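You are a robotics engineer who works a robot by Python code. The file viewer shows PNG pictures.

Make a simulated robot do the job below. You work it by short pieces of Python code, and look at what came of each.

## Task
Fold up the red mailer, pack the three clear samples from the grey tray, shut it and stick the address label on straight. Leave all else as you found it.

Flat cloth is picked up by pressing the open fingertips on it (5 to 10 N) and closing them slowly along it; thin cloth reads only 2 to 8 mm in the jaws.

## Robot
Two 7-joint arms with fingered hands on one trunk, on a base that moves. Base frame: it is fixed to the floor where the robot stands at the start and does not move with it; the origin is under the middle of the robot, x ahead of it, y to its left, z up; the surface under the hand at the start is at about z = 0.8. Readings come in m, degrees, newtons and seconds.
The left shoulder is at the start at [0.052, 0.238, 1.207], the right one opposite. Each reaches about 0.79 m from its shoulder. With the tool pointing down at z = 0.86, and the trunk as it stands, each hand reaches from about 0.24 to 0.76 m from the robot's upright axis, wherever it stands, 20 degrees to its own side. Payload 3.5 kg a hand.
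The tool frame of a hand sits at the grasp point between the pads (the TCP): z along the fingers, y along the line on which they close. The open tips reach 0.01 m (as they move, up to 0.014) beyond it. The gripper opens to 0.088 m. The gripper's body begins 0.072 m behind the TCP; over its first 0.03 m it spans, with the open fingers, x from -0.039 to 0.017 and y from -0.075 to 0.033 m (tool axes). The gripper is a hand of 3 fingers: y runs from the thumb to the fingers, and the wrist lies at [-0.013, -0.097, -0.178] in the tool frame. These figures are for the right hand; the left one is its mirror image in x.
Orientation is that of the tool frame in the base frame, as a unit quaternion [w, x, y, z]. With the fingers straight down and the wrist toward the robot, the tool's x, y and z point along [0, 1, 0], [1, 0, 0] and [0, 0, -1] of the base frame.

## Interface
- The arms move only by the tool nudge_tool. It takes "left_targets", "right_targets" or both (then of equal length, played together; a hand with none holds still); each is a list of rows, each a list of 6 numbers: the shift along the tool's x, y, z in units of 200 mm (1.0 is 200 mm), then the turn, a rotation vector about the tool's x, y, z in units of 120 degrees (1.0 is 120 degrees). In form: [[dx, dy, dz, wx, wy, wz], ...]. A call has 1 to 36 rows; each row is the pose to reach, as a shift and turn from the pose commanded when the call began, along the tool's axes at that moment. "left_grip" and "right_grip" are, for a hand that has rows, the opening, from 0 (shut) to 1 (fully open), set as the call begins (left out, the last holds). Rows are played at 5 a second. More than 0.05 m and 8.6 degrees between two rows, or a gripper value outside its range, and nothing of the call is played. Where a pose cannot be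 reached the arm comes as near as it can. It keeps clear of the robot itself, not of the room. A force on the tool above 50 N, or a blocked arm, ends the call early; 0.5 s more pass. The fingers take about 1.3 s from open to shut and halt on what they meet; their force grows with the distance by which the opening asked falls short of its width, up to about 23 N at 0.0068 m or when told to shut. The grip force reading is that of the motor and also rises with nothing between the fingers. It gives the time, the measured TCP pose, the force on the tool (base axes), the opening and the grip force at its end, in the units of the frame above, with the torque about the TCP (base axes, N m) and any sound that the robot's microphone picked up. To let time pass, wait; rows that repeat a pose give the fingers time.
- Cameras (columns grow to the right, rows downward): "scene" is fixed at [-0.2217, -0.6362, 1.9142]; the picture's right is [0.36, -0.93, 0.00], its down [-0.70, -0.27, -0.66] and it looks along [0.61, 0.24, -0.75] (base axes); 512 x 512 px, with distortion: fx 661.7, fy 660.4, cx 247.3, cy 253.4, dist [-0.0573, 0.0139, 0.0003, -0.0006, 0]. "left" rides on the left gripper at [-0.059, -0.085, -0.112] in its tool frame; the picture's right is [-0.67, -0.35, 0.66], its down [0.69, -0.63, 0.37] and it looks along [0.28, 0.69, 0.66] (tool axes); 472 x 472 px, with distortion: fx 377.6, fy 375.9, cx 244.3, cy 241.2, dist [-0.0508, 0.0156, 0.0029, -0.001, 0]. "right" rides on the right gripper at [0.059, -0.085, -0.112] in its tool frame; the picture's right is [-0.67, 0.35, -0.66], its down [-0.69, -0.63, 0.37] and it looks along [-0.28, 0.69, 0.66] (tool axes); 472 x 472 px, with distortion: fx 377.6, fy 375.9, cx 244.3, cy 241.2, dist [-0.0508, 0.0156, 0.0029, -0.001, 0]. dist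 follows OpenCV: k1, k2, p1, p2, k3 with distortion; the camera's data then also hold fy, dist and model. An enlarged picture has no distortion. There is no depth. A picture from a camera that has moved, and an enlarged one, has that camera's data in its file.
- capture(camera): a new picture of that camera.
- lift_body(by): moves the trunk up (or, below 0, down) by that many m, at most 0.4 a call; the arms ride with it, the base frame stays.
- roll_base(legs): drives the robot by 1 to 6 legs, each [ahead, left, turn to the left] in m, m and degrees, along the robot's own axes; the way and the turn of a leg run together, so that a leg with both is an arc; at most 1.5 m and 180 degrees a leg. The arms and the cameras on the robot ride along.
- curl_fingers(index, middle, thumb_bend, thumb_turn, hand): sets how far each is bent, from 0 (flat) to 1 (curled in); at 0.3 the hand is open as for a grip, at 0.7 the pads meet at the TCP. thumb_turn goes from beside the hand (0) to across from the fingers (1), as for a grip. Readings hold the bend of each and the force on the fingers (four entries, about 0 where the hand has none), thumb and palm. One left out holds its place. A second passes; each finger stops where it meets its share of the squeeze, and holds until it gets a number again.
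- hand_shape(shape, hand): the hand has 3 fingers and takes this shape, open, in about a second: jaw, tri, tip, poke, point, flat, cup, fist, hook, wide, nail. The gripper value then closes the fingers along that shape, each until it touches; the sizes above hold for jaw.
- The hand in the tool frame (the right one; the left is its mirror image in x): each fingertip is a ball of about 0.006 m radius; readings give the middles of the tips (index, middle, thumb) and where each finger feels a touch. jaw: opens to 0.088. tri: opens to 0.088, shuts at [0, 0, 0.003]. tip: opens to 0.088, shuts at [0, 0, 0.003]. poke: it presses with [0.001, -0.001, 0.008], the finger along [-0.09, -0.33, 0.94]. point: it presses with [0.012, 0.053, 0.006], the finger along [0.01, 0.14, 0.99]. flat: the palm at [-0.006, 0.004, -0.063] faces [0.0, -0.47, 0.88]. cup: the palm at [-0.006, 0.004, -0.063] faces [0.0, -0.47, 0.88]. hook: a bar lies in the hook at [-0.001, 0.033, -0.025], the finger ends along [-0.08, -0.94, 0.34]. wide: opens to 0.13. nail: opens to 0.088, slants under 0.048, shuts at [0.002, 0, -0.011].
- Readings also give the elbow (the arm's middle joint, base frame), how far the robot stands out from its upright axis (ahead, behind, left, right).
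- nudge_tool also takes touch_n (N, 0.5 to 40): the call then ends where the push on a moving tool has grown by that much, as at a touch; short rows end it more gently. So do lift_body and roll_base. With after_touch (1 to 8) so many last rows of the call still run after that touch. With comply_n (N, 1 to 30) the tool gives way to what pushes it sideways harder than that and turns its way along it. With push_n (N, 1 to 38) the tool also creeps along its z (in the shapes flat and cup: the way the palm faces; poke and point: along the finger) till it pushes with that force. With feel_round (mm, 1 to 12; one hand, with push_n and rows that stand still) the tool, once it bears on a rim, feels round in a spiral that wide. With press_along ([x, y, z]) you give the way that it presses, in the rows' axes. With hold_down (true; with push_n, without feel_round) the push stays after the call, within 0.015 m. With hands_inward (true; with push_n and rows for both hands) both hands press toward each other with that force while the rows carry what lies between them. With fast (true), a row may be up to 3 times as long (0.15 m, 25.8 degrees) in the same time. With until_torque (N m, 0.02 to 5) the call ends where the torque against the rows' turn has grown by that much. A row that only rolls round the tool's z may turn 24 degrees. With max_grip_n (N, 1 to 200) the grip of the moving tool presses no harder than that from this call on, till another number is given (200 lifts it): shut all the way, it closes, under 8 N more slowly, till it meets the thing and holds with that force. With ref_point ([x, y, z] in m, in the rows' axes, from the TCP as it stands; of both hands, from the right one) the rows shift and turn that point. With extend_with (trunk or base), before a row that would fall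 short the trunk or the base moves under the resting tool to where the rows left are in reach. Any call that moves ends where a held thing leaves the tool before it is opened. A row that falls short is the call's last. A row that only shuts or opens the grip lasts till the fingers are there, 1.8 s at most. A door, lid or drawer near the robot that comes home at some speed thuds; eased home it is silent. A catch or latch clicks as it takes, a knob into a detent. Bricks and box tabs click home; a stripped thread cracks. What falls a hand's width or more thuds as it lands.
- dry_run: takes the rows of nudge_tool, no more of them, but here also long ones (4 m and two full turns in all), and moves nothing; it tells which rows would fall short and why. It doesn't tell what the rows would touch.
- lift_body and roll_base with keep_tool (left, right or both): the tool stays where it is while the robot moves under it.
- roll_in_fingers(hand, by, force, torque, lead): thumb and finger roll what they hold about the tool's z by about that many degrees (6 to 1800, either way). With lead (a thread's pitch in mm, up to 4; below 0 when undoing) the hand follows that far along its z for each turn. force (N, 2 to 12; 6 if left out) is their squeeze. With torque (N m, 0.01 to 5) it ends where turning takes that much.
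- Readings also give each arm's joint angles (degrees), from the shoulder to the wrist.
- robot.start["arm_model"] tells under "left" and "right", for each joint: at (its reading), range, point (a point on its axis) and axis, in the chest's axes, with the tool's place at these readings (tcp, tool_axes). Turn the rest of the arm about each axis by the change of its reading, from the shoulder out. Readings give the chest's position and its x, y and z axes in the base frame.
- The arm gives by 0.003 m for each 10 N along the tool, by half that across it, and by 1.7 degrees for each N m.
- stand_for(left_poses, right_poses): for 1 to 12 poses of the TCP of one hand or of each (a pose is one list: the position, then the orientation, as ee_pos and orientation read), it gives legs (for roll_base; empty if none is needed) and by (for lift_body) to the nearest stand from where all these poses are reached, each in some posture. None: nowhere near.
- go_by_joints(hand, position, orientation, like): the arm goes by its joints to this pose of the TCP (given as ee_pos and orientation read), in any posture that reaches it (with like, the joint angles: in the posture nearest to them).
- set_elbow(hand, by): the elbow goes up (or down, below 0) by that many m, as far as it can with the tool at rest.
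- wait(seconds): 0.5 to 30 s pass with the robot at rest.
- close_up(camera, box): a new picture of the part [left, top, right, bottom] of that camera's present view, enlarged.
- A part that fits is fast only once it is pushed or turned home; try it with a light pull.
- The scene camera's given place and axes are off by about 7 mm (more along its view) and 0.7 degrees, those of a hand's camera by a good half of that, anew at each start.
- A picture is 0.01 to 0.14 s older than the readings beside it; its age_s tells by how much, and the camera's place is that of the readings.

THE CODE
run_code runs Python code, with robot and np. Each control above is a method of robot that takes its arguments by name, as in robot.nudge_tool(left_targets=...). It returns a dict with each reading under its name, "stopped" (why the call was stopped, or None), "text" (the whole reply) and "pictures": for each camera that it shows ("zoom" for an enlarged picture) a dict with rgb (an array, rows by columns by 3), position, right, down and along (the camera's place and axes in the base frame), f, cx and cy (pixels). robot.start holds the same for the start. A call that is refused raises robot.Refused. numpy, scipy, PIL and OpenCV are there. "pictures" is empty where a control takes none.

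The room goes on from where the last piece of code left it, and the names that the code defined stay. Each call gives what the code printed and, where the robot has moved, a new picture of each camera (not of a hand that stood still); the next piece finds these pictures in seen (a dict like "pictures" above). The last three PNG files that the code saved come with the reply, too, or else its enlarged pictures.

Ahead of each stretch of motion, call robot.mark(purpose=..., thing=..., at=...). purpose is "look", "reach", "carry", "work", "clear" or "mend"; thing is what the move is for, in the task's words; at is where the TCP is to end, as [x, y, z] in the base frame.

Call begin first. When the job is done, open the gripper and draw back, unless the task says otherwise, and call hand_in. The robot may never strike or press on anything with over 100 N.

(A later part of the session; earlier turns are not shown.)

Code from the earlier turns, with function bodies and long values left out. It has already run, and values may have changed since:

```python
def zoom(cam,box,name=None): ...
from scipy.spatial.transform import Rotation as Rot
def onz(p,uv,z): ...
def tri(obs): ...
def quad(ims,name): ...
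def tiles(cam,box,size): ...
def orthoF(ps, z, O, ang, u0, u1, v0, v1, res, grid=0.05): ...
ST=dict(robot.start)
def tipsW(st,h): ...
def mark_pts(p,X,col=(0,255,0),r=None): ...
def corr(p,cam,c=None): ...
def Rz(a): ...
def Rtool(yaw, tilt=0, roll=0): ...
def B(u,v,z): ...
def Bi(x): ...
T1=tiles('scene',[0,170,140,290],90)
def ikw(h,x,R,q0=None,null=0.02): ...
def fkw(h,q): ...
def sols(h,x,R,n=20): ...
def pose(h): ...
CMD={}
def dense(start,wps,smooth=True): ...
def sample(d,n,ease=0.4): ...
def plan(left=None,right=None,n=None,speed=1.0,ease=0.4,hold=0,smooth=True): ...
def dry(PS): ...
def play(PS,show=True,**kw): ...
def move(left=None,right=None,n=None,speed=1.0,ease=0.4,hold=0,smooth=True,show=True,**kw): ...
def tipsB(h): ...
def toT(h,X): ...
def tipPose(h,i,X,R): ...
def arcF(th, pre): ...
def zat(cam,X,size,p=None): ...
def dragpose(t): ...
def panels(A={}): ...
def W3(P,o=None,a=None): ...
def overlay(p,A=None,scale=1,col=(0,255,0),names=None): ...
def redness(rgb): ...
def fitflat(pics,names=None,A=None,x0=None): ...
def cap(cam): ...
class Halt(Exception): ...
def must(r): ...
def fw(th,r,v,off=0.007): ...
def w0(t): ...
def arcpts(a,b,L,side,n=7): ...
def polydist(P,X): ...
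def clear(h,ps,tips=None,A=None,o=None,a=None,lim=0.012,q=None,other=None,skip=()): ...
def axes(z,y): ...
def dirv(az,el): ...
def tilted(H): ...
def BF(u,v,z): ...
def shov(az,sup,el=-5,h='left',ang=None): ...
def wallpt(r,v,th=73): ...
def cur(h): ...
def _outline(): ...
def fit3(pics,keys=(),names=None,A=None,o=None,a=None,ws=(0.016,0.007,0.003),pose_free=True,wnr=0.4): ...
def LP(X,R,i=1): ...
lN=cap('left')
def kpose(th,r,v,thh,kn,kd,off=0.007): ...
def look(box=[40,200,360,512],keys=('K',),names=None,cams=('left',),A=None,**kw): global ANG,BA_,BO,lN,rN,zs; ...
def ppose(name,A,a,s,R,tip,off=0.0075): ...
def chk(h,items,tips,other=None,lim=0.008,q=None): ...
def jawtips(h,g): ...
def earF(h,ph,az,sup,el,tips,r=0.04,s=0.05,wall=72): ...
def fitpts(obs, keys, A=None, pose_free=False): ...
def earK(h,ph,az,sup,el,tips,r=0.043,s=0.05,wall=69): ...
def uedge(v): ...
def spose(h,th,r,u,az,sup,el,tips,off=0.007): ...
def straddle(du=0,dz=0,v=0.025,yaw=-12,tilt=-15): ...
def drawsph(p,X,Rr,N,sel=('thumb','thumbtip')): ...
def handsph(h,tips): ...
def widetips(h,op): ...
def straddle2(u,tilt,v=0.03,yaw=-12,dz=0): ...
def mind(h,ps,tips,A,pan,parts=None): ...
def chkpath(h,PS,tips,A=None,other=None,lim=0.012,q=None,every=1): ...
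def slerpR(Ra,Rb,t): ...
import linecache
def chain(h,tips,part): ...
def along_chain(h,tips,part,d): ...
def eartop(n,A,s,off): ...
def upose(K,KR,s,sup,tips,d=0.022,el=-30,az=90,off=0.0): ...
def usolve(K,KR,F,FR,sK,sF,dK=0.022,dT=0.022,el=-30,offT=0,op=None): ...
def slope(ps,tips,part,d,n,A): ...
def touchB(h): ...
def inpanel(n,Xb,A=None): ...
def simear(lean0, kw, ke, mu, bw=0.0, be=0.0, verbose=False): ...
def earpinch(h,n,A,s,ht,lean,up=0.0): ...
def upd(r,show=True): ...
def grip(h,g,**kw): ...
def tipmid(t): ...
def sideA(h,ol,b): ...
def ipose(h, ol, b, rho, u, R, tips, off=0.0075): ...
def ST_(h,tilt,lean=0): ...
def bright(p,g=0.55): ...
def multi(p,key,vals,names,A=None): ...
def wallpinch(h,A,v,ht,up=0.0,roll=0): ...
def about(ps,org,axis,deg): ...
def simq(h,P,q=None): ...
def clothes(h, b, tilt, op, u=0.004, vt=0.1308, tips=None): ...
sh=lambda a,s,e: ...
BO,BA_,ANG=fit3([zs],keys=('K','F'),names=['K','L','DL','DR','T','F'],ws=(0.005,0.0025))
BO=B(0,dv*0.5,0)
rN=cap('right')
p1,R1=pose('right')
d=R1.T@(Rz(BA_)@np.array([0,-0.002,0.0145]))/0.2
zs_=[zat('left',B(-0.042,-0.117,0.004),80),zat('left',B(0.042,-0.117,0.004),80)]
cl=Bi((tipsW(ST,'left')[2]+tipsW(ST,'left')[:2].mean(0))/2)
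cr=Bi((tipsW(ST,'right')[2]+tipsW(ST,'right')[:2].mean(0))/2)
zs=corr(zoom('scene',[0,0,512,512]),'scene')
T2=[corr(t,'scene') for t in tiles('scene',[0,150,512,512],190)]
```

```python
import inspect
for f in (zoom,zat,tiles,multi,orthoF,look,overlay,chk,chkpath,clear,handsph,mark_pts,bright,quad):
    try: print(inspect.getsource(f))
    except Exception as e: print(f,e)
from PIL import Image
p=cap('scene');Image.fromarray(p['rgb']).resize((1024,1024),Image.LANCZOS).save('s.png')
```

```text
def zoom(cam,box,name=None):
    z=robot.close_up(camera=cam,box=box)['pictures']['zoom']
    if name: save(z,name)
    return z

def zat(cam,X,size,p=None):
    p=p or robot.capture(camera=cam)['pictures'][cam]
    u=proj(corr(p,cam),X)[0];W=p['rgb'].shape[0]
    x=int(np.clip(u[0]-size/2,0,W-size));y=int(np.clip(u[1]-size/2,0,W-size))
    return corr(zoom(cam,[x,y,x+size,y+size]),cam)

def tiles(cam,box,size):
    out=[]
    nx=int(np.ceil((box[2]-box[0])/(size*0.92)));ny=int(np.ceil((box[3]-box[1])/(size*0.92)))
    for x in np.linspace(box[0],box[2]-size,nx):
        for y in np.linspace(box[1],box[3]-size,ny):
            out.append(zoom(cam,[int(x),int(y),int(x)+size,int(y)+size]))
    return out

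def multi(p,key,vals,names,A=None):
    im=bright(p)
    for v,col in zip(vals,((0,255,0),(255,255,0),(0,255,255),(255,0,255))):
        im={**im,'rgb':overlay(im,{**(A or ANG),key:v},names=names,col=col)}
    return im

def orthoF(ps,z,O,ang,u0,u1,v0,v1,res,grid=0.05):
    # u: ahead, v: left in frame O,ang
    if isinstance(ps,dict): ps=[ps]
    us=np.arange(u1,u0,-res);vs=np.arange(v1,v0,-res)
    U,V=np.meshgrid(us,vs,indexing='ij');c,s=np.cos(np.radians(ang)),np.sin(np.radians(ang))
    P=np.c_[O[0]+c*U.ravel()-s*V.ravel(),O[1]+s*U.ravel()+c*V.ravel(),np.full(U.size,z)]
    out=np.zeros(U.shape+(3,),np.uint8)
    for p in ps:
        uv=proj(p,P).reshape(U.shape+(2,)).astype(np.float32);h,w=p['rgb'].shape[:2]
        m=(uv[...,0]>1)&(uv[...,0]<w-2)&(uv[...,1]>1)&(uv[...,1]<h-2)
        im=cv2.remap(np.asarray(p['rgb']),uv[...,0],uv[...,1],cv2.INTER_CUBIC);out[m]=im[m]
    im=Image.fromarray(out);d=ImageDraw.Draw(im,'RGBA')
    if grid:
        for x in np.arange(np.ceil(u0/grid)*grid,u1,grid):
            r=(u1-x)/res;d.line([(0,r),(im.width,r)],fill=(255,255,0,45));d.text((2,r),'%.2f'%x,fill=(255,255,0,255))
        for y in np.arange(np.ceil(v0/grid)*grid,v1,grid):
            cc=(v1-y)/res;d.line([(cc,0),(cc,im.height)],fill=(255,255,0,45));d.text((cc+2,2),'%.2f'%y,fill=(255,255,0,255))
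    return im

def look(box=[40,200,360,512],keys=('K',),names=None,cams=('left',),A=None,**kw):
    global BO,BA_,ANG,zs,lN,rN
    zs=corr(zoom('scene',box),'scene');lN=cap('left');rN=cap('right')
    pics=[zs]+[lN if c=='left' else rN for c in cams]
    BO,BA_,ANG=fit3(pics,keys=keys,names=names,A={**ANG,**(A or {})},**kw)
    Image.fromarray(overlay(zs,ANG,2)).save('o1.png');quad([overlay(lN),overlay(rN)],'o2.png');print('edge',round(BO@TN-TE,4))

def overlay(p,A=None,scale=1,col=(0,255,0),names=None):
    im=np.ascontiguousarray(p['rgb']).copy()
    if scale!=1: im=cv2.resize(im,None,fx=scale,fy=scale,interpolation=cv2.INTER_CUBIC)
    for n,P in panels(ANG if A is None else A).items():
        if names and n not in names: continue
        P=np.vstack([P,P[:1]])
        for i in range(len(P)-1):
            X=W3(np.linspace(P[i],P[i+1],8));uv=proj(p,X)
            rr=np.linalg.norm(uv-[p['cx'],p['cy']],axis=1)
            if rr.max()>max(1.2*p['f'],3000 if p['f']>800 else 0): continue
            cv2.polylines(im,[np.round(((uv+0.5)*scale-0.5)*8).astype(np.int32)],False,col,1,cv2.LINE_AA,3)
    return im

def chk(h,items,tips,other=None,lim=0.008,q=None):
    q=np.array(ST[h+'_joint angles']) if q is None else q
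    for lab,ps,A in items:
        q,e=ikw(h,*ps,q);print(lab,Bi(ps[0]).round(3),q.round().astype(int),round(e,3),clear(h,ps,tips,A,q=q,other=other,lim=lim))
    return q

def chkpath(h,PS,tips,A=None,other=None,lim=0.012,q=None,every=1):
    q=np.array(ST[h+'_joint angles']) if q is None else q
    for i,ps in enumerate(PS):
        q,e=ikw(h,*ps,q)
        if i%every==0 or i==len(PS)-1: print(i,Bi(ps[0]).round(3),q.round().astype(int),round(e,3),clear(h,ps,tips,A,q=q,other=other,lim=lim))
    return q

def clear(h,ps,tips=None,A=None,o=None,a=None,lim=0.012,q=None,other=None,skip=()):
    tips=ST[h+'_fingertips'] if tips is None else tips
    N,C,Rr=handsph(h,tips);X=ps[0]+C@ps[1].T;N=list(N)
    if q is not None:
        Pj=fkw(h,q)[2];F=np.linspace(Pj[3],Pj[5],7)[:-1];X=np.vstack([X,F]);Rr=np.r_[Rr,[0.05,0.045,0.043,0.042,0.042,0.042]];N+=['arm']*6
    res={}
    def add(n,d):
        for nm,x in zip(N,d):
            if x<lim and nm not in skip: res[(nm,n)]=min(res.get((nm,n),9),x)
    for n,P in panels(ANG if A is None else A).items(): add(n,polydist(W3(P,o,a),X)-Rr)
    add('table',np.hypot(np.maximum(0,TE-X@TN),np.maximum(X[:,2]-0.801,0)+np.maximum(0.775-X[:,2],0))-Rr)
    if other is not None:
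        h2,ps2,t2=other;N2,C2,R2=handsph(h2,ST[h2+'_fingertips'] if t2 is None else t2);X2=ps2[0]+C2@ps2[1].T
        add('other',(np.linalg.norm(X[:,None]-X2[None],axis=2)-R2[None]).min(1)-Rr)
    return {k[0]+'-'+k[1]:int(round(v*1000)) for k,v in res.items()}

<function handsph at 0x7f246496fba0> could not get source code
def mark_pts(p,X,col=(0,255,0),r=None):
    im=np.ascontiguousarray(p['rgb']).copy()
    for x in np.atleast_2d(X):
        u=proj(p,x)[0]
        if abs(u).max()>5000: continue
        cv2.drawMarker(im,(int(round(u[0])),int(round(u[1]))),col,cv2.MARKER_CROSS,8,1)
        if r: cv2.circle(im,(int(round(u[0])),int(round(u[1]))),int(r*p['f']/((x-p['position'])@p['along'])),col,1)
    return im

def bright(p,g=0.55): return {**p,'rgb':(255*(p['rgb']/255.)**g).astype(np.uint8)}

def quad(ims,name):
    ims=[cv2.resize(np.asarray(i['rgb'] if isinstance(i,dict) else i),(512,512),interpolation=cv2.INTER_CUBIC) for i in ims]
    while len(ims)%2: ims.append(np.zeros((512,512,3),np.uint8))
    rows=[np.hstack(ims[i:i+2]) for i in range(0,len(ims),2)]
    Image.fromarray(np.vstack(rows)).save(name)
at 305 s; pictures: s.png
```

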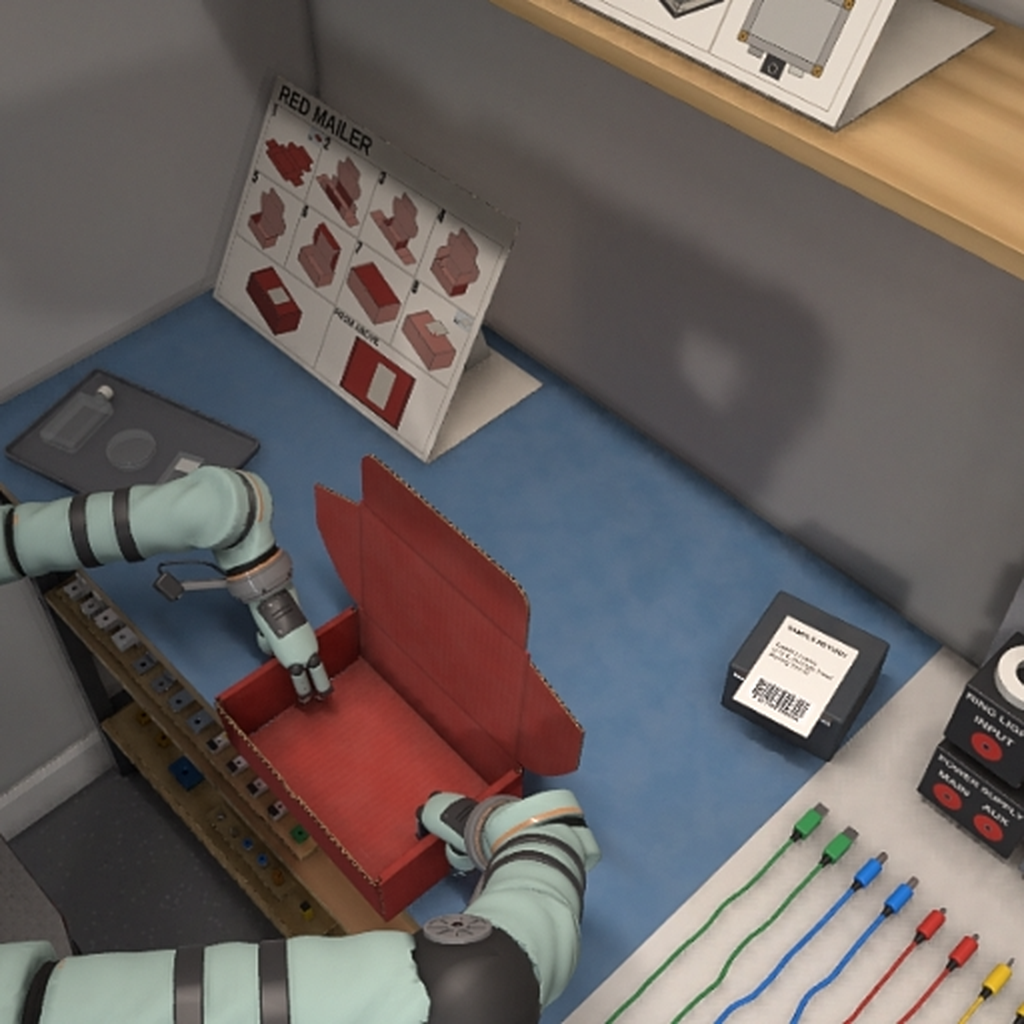

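```python
print(type(T1),type(T2))
print({k:ST[k] for k in ST if not k.startswith(('left','right','text','pictures'))})
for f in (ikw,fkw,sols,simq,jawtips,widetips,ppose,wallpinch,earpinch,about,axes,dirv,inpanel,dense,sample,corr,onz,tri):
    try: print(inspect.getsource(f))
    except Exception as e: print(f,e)
ps=[corr(t,'scene') for t in (T1 if isinstance(T1,list) else [T1])]
orthoF(ps,0.812,[0,0],0,0.48,0.74,0.02,0.34,0.0003,0.02).save('t.png')
```

```text
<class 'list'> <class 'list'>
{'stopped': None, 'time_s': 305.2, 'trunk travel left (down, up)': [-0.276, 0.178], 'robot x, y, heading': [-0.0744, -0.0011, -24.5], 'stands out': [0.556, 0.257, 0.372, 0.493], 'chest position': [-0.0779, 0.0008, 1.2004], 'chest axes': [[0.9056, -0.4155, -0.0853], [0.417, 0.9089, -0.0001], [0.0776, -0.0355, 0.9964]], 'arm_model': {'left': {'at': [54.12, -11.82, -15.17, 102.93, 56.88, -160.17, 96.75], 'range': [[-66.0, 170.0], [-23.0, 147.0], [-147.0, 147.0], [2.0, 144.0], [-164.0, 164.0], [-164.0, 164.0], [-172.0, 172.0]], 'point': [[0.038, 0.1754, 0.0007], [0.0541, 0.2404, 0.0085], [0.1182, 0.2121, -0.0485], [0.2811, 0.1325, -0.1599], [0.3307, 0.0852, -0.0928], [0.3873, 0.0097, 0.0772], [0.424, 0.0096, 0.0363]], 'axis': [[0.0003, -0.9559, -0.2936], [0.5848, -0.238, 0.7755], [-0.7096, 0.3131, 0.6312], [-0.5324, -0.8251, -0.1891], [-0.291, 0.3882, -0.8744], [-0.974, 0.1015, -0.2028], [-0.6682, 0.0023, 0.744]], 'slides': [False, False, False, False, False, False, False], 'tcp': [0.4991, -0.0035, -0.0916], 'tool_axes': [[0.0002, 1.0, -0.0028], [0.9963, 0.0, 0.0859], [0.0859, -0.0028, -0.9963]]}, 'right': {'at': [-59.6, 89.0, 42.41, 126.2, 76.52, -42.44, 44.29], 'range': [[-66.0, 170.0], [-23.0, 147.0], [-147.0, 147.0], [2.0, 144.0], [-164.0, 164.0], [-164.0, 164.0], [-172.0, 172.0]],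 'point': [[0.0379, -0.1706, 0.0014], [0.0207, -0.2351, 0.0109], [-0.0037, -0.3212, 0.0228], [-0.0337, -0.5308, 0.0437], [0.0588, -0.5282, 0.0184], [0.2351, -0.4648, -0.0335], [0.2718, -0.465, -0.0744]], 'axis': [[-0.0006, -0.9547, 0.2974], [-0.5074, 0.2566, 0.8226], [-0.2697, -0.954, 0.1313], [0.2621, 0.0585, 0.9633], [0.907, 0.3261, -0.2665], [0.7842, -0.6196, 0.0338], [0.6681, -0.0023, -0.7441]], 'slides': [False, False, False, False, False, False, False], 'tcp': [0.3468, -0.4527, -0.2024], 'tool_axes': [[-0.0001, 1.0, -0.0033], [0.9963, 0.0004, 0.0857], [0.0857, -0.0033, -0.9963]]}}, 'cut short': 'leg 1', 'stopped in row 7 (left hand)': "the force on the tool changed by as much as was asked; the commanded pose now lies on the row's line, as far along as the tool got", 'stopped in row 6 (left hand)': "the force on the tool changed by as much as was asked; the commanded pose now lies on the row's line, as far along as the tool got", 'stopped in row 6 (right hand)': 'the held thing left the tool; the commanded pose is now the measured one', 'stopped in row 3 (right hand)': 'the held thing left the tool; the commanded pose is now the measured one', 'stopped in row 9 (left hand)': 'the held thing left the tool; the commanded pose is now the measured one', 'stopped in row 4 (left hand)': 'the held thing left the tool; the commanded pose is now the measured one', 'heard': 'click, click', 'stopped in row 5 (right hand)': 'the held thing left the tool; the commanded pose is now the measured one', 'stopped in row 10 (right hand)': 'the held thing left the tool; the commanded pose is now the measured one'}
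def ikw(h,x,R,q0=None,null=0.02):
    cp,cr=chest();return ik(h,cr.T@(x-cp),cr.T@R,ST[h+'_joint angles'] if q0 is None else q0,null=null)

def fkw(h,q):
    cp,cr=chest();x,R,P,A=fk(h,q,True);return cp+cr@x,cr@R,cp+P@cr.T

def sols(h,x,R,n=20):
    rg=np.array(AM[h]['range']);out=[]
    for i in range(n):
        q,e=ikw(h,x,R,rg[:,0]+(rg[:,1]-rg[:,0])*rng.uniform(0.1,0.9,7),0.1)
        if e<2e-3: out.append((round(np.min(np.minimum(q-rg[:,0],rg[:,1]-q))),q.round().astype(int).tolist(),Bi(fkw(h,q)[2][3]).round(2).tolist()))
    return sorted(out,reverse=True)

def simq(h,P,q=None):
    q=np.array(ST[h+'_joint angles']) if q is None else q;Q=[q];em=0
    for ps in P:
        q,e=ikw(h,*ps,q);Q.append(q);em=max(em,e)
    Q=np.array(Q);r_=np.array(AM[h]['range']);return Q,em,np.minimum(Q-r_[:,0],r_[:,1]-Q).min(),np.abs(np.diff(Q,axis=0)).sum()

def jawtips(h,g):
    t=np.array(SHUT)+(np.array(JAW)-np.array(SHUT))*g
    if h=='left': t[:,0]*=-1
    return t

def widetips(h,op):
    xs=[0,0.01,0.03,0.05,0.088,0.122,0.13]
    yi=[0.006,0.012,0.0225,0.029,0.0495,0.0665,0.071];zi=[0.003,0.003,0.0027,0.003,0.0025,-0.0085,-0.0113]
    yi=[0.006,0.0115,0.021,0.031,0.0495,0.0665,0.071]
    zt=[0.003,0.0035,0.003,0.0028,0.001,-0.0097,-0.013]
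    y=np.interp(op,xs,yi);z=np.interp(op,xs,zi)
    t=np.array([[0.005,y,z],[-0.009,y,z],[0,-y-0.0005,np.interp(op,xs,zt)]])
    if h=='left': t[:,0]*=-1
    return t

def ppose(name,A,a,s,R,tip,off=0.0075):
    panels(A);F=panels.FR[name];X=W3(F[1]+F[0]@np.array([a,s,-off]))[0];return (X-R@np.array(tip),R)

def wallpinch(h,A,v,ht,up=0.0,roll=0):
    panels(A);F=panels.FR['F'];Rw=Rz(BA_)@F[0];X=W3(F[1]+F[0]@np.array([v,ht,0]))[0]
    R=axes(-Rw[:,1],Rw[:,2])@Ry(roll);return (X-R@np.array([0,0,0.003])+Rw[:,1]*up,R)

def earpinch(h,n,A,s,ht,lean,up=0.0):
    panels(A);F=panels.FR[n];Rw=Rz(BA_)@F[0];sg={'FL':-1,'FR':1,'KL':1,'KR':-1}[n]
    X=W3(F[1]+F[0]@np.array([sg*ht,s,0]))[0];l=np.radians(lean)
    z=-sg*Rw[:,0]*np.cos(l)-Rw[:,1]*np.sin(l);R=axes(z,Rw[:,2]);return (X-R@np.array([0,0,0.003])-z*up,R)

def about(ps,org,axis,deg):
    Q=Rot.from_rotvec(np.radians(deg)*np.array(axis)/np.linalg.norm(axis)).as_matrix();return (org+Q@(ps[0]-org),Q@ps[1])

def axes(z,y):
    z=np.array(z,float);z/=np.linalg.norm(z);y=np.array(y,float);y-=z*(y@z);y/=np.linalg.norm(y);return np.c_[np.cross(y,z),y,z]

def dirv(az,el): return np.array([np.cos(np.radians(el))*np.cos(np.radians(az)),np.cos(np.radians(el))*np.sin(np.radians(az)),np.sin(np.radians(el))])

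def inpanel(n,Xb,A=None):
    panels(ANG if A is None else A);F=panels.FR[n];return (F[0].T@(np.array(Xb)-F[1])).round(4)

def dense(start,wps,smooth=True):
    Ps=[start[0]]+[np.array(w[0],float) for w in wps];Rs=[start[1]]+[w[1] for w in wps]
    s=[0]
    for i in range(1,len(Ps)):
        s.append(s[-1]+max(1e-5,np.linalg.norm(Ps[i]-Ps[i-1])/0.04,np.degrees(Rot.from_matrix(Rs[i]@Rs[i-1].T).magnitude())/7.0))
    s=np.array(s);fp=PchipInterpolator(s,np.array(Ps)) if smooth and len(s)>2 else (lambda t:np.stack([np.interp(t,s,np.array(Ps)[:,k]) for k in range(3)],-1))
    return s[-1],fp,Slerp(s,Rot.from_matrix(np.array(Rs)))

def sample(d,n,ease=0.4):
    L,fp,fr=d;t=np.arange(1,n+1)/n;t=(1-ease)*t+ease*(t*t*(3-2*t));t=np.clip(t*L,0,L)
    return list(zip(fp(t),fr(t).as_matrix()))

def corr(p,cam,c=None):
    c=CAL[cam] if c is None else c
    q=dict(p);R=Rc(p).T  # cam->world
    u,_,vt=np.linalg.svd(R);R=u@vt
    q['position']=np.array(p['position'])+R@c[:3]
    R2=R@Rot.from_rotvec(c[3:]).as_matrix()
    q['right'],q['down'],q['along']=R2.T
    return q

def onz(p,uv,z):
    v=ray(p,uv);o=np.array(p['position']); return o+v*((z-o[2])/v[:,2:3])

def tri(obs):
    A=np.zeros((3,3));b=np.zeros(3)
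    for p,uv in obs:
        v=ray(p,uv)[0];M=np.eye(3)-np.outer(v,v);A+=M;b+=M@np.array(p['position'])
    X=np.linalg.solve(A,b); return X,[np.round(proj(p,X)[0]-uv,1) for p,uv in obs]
at 305 s; pictures: t.png
```

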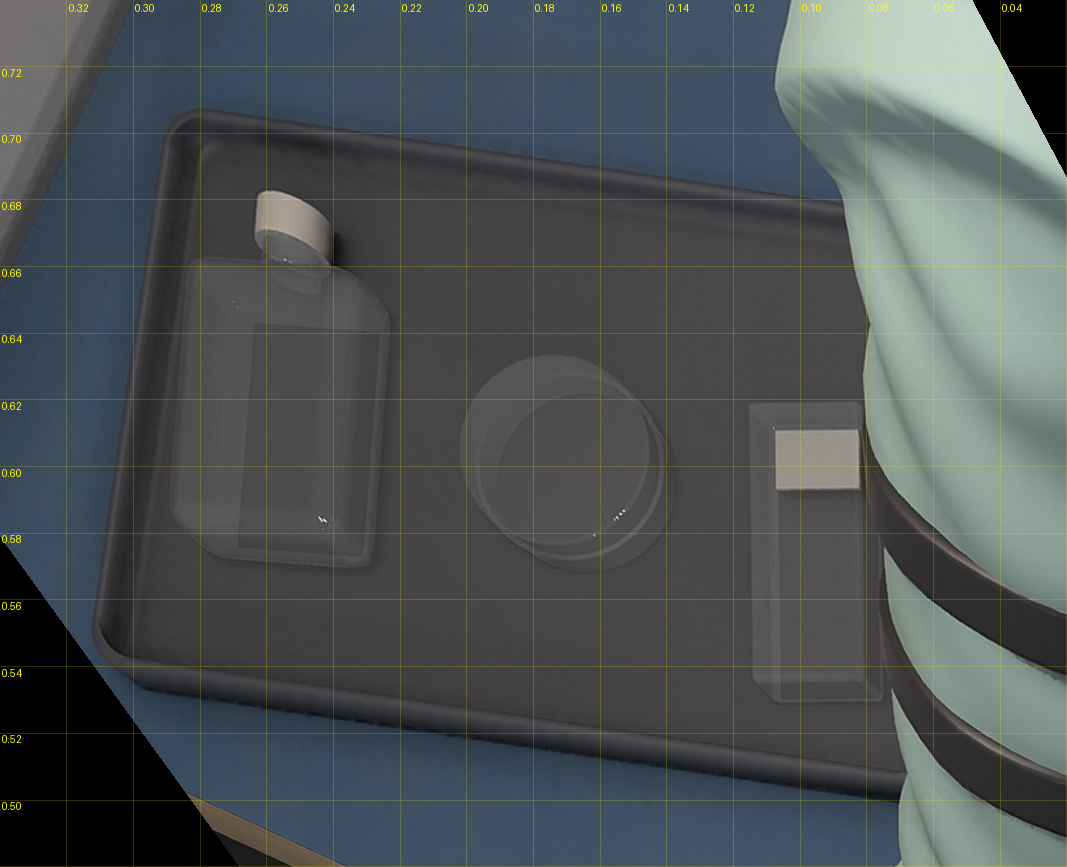

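```python
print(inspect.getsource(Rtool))
import re
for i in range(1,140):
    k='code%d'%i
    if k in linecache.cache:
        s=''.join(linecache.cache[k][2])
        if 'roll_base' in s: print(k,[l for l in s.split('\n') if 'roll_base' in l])
def show_sols(h,x,R,lab,n=14):
    s=sols(h,np.array(x),R,n);print(lab,len(s),s[:2])
for lab,x,yaws in(('slide',(0.572,0.098,0.812),(90,-90)),('petri',(0.603,0.172,0.812),(0,-45,45)),('flask',(0.613,0.257,0.815),(83,))):
    for y in yaws:
        for lean in(0,20):
            R=Rot.from_rotvec([0,-np.radians(lean),0]).as_matrix()@Rtool(y,0,0)
            show_sols('left',x,R,(lab,y,lean))
print(ST['left_joint angles'],ST['right_joint angles'])
```

```text
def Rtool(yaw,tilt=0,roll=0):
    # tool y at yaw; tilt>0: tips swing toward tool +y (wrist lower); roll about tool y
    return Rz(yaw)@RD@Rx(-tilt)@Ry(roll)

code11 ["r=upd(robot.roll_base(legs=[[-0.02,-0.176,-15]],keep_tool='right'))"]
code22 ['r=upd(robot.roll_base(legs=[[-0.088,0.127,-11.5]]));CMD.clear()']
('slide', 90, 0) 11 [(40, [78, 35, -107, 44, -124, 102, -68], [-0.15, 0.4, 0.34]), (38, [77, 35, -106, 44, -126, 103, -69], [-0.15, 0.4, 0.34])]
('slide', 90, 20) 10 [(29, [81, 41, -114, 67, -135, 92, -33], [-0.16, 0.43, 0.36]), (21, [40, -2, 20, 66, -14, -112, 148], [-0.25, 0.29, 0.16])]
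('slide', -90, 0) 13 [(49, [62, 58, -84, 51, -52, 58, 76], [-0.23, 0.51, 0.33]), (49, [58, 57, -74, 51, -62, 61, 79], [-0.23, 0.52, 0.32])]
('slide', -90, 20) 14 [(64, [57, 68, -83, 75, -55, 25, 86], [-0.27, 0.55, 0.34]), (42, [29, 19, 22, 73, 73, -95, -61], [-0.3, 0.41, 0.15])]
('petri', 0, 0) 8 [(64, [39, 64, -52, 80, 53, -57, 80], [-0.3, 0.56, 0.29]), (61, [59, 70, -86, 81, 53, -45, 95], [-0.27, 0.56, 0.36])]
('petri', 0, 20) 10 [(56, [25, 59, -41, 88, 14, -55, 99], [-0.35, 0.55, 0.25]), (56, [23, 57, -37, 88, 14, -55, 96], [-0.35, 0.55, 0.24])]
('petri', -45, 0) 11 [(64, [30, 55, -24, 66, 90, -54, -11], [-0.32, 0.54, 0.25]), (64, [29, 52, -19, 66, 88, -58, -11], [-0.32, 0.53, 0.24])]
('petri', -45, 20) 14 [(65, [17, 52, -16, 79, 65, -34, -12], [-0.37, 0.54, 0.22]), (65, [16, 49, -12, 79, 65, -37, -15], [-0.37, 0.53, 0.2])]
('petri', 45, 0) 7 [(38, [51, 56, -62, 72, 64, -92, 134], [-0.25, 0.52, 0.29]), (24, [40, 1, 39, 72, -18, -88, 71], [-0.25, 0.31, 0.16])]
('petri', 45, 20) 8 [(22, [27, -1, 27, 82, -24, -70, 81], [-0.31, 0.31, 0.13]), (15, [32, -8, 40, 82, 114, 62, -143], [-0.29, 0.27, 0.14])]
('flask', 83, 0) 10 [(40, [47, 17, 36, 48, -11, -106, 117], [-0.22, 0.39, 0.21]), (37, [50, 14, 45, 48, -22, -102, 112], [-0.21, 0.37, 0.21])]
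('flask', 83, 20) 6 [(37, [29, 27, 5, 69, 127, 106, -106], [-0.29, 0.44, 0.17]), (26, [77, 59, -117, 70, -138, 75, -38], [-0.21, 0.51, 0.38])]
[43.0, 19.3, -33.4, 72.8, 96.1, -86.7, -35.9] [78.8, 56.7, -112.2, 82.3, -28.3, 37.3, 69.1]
at 305 s; pictures: none, as the robot has not moved
```

```python
pl,Rl=pose('left');pr,Rr_=pose('right')
d=Rz(BA_)@np.array([0.09,0.04,0]);up=np.array([0,0,1.])
robot.mark(purpose='carry',thing='red mailer, fully onto the table',at=(pl+d).tolist())
n=8;t=np.arange(1,n+1)/n;t=0.3*t+0.7*t*t*(3-2*t)
PS={'left':[(pl+0.001*up,Rl),(pl+0.0012*up,Rl)]+[(pl+d*k+0.0012*up,Rl) for k in t],
    'right':[(pr+0.007*up,Rr_),(pr+0.0105*up,Rr_)]+[(pr+d*k+0.0105*up,Rr_) for k in t]}
r=play(PS);CMD.clear()
BO=BO+d
print(Bi(pose('left')[0]),Bi(pose('right')[0]))
look(box=[60,180,380,500],keys=('K','L','F'))
```

```text
t 307.6 stopped: None
  left box [0.096  0.1597 0.0128] F [0.4 1.1 2.4] op 0.0082 ff [2.2, 1.4, 0.1, 0.1, 6.1, 3.5] q [61, 13, -26, 31, 103, -88, -60]
  right box [ 0.0889 -0.076   0.0119] F [-3.9 -1.6  5.6] op 0.0062 ff [11.1, 4.2, 0.1, 0.0, 21.5, 6.8] q [78, 39, -109, 51, -30, 56, 65]
  | left_touch: [[-0.0051, 0.0041, 0.0019], [0.0091, 0.0041, 0.0017], [0.0003, -0.0052, 0.0031]]
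  | right_touch: [[0.0074, 0.0021, 0.0014], [-0.0087, 0.0021, 0.0025], [0.0011, -0.008, 0.0018]]
  | left joints allow a turn about the tool's z of: [0.0, -170.0]
  | right joints allow a turn about the tool's z of: [200.0, -20.0]
  err left 0.0021 0.0 rows 10
  err right 0.0107 0.5 rows 10
[0.00598951 0.11969128 0.0128    ] [-0.00106448 -0.11600253  0.0119    ]
fit d [-0.0035  0.0023  0.    ] ang -28.07 {'K': np.float64(81.2), 'L': np.float64(4.8), 'F': np.float64(89.4)} -112.4
edge 0.1506
at 308 s; pictures: scene, right, left, o1.png, o2.png
```

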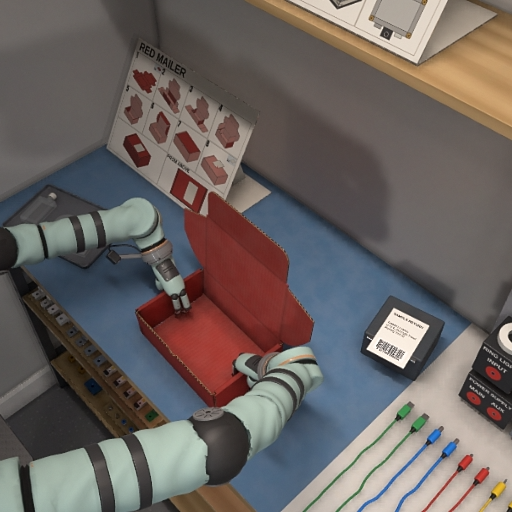

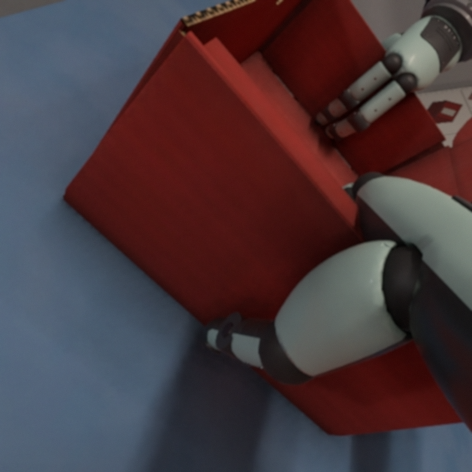

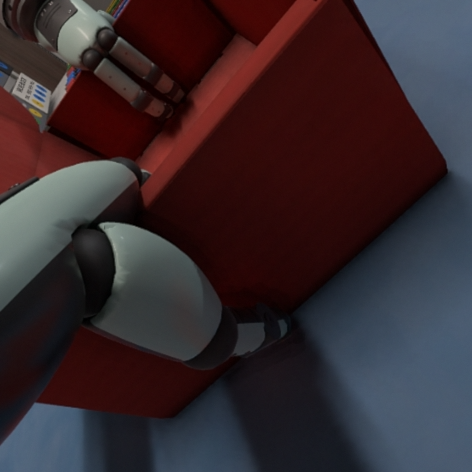

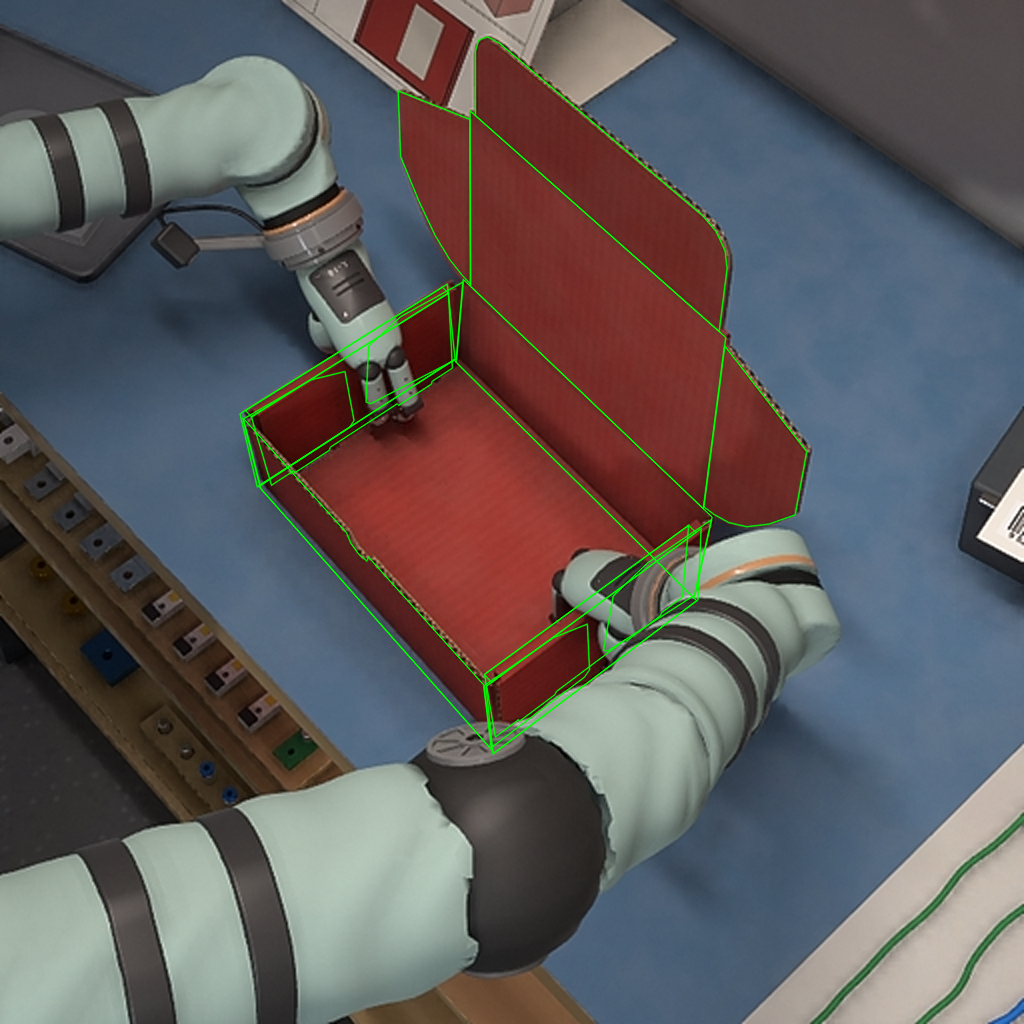

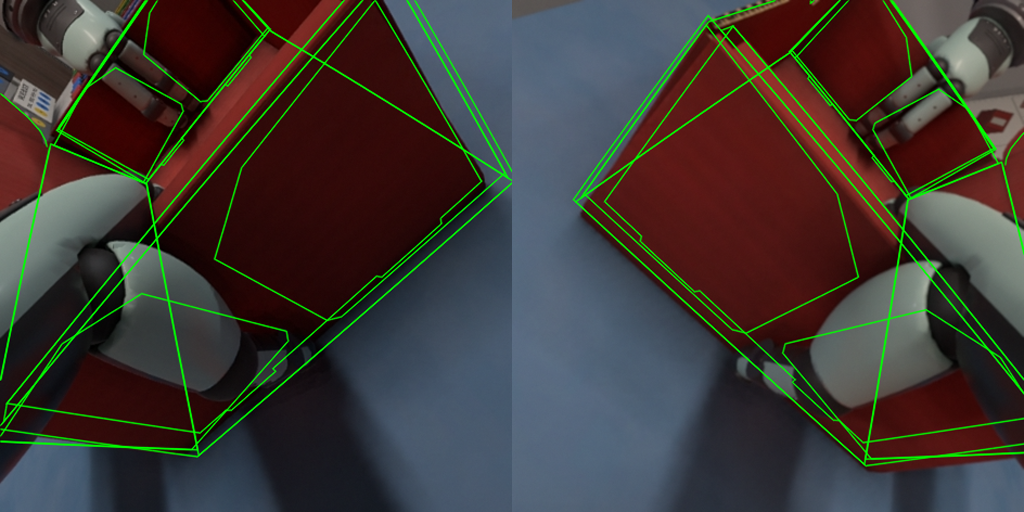

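```python
for p,uvs in((lN,[(447,172),(175,417)]),(rN,[(65,198),(330,435)])):
    for uv in uvs: print(Bi(onz(p,uv,0.802)[0]).round(4))
Image.fromarray(zs['rgb']).resize((1024,1024),Image.LANCZOS).save('o1.png')
```

```text
[-0.0728  0.1174  0.001 ]
[0.0838 0.1192 0.001 ]
[-0.0741 -0.125   0.001 ]
[ 0.0837 -0.124   0.001 ]
at 308 s; pictures: o1.png
```

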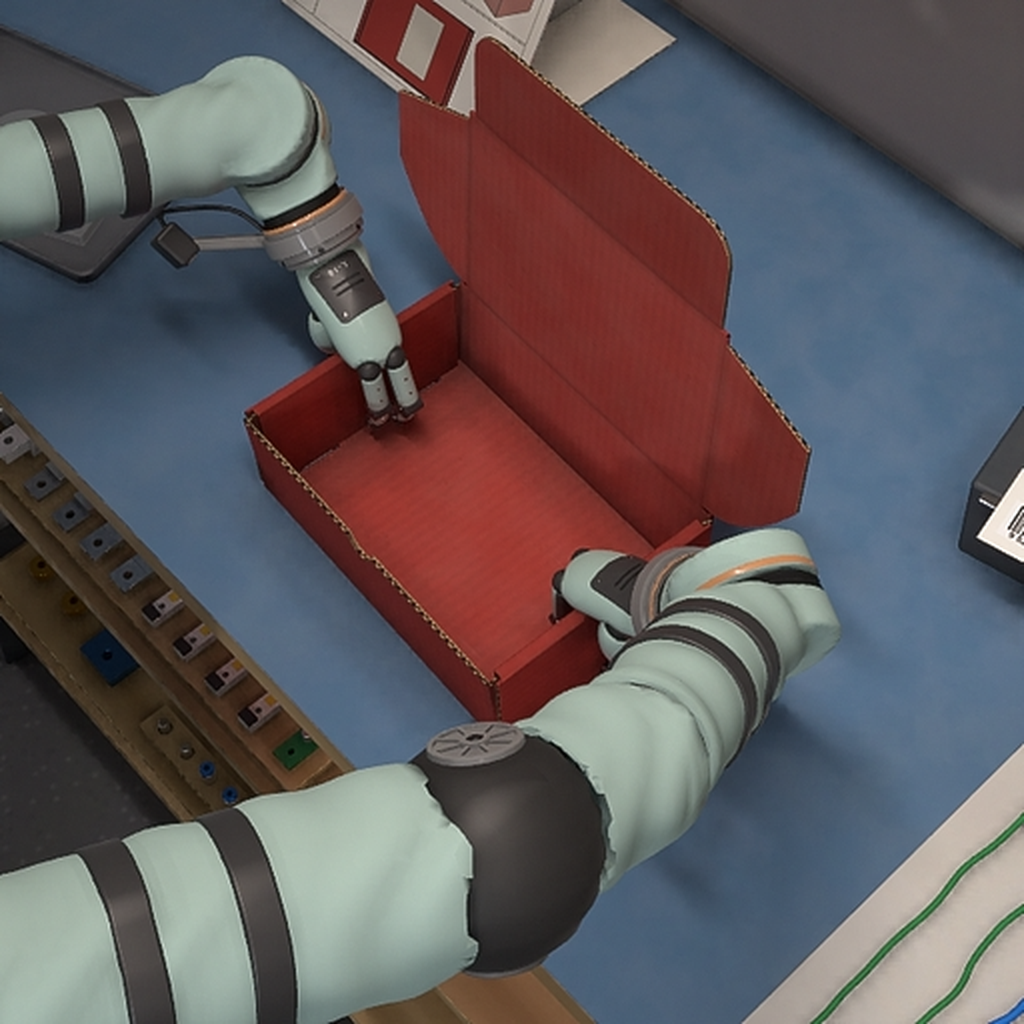

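```python
BO=B(0.005,-0.003,0);BA_=-27.8
ANG.update(F=87,K=84,L=2.4)
BO,BA_,ANG=fit3([zs],keys=('K','L','T','DL','DR'),names=['L','T','DL','DR'],A={**ANG,'T':0,'DR':0},pose_free=False,ws=(0.005,0.003))
Image.fromarray(overlay(zs,ANG,2)).save('o1.png')
def tuckpinch(T,a=0.085,s=0.05,lean=30,back=0.0,lag=0,A=None):
    A={**(A or ANG),'T':T};panels(A);F=panels.FR['T'];X=W3(F[1]+F[0]@np.array([a,s,0]))[0]
    panels({**A,'T':T-lag});Rw=Rz(BA_)@panels.FR['T'][0];l=np.radians(lean)
    z=-Rw[:,0]*np.cos(l)-Rw[:,1]*np.sin(l);R=axes(z,-Rw[:,2]);return (X-R@np.array([0,0,0.003])-z*back,R)
for lean in(20,35,50):
    p0=pose('right');P=plan(right=[(p0[0]+[0,0,0.09],p0[1]),tuckpinch(0,lean=lean,back=0.05),tuckpinch(0,lean=lean)])['right']
    Q,em,mg,tot=simq('right',P);print(lean,len(P),Q[-1].round(),em,mg,tot)
    chk('right',[(T,tuckpinch(T,lean=lean),{**ANG,'T':T}) for T in(0,20,40,60,80,102)],widetips('right',0.002),q=Q[-1],lim=0.015)
```

```text
fit d [0. 0. 0.] ang -27.8 {'K': np.float64(86.0), 'L': np.float64(-0.4), 'T': np.float64(1.2), 'DL': np.float64(2.6), 'DR': np.float64(0.9)} -61.0
20 20 [  91.   59. -103.   72.   21.   25.  148.] 1.0726870780657226e-05 23.17018304111079 265.1087417615236
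0 [ 0.1   -0.088  0.284] [  91   59 -103   72   21   25  147] 0.0 {'indextip-T': 0, 'middle-T': 15, 'middletip-T': 0, 'thumb-T': 7, 'thumbtip-T': 0}
20 [ 0.083 -0.088  0.283] [ 69  61 -72  81  24  17 117] 0.0 {'indextip-T': 0, 'middle-T': 15, 'middletip-T': 0, 'thumb-T': 7, 'thumbtip-T': 0}
40 [ 0.067 -0.088  0.275] [ 51  54 -50  81  17  22  92] 0.0 {'indextip-T': 0, 'middle-T': 15, 'middletip-T': 0, 'thumb-T': 7, 'thumbtip-T': 0}
60 [ 0.054 -0.088  0.262] [ 43  45 -40  75   6  39  70] 0.0 {'indextip-T': 0, 'middle-T': 15, 'middletip-T': 0, 'thumb-T': 7, 'thumbtip-T': 0}
80 [ 0.047 -0.088  0.246] [ 43  37 -36  62  -7  64  49] 0.0 {'indextip-T': 0, 'middle-T': 15, 'middletip-T': 0, 'thumb-T': 7, 'thumbtip-T': 0}
102 [ 0.046 -0.088  0.227] [ 53  26 -38  30 -26 104  18] 0.0 {'indextip-T': 0, 'middle-T': 15, 'middletip-T': 0, 'thumb-T': 7, 'thumbtip-T': 0}
35 19 [ 105.   56. -118.   73.    8.   22.  162.] 1.6926804792586892e-05 9.68618985837341 274.65309492572896
0 [ 0.1   -0.087  0.285] [ 105   56 -119   73    9   22  161] 0.0 {'indextip-T': 0, 'middle-T': 15, 'middletip-T': 0, 'thumb-T': 7, 'thumbtip-T': 0}
20 [ 0.082 -0.087  0.283] [ 81  65 -85  88   9   1 140] 0.0 {'indextip-T': 0, 'middle-T': 15, 'middletip-T': 0, 'thumb-T': 7, 'thumbtip-T': 0}
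40 [ 0.066 -0.087  0.275] [ 51  58 -48  93  -9  -2 124] 0.0 {'indextip-T': 0, 'middle-T': 15, 'middletip-T': 0, 'thumb-T': 7, 'thumbtip-T': 0}
60 [ 0.054 -0.087  0.263] [ 33  38 -22  89 -32  14 102] 0.0 {'indextip-T': 0, 'middle-T': 15, 'middletip-T': 0, 'thumb-T': 7, 'thumbtip-T': 0}
80 [ 0.046 -0.087  0.246] [ 29  21  -7  78 -43  43  69] 0.0 {'indextip-T': 0, 'middle-T': 15, 'middletip-T': 0, 'thumb-T': 7, 'thumbtip-T': 0}
102 [ 0.045 -0.087  0.227] [ 37  16  -2  55 -47  79  31] 0.0 {'indextip-T': 0, 'middle-T': 15, 'middletip-T': 0, 'thumb-T': 7, 'thumbtip-T': 0}
50 18 [ 118.   48. -136.   72.    4.   23.  170.] 2.312237497920315e-05 2.15498832883452 313.60813762422555
0 [ 0.1   -0.087  0.286] [ 118   48 -137   72    5   23  169] 0.0 {'indextip-T': 0, 'middle-T': 15, 'middletip-T': 0, 'thumb-T': 7, 'thumbtip-T': 0}
20 [ 0.082 -0.087  0.284] [ 106   63 -114   92    5   -9  158] 0.0 {'indextip-T': 0, 'middle-T': 15, 'middletip-T': 0, 'thumb-T': 7, 'thumbtip-T': 0}
40 [ 0.066 -0.087  0.276] [ 80  67 -87 102 -17 -29 159] 0.0 {'indextip-T': 0, 'middle-T': 15, 'middletip-T': 0, 'thumb-T': 7, 'thumbtip-T': 0}
60 [ 0.053 -0.087  0.263] [ 60  63 -72 101 -49 -40 169] 0.0 {'indextip-T': 0, 'middle-T': 15, 'middletip-T': 0, 'thumb-T': 7, 'thumbtip-T': 0}
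80 [ 0.046 -0.087  0.246] [ 39  52 -51  94 -81 -42 170] 0.035 {'indextip-T': 0, 'middle-T': 15, 'middletip-T': 0, 'thumb-T': 7, 'thumbtip-T': 0}
102 [ 0.044 -0.087  0.226] [ 42  53 -62  85 -82 -67 170] 0.108 {'indextip-T': 0, 'middle-T': 15, 'middletip-T': 0, 'thumb-T': 7, 'thumbtip-T': 0}
at 308 s; pictures: o1.png
```

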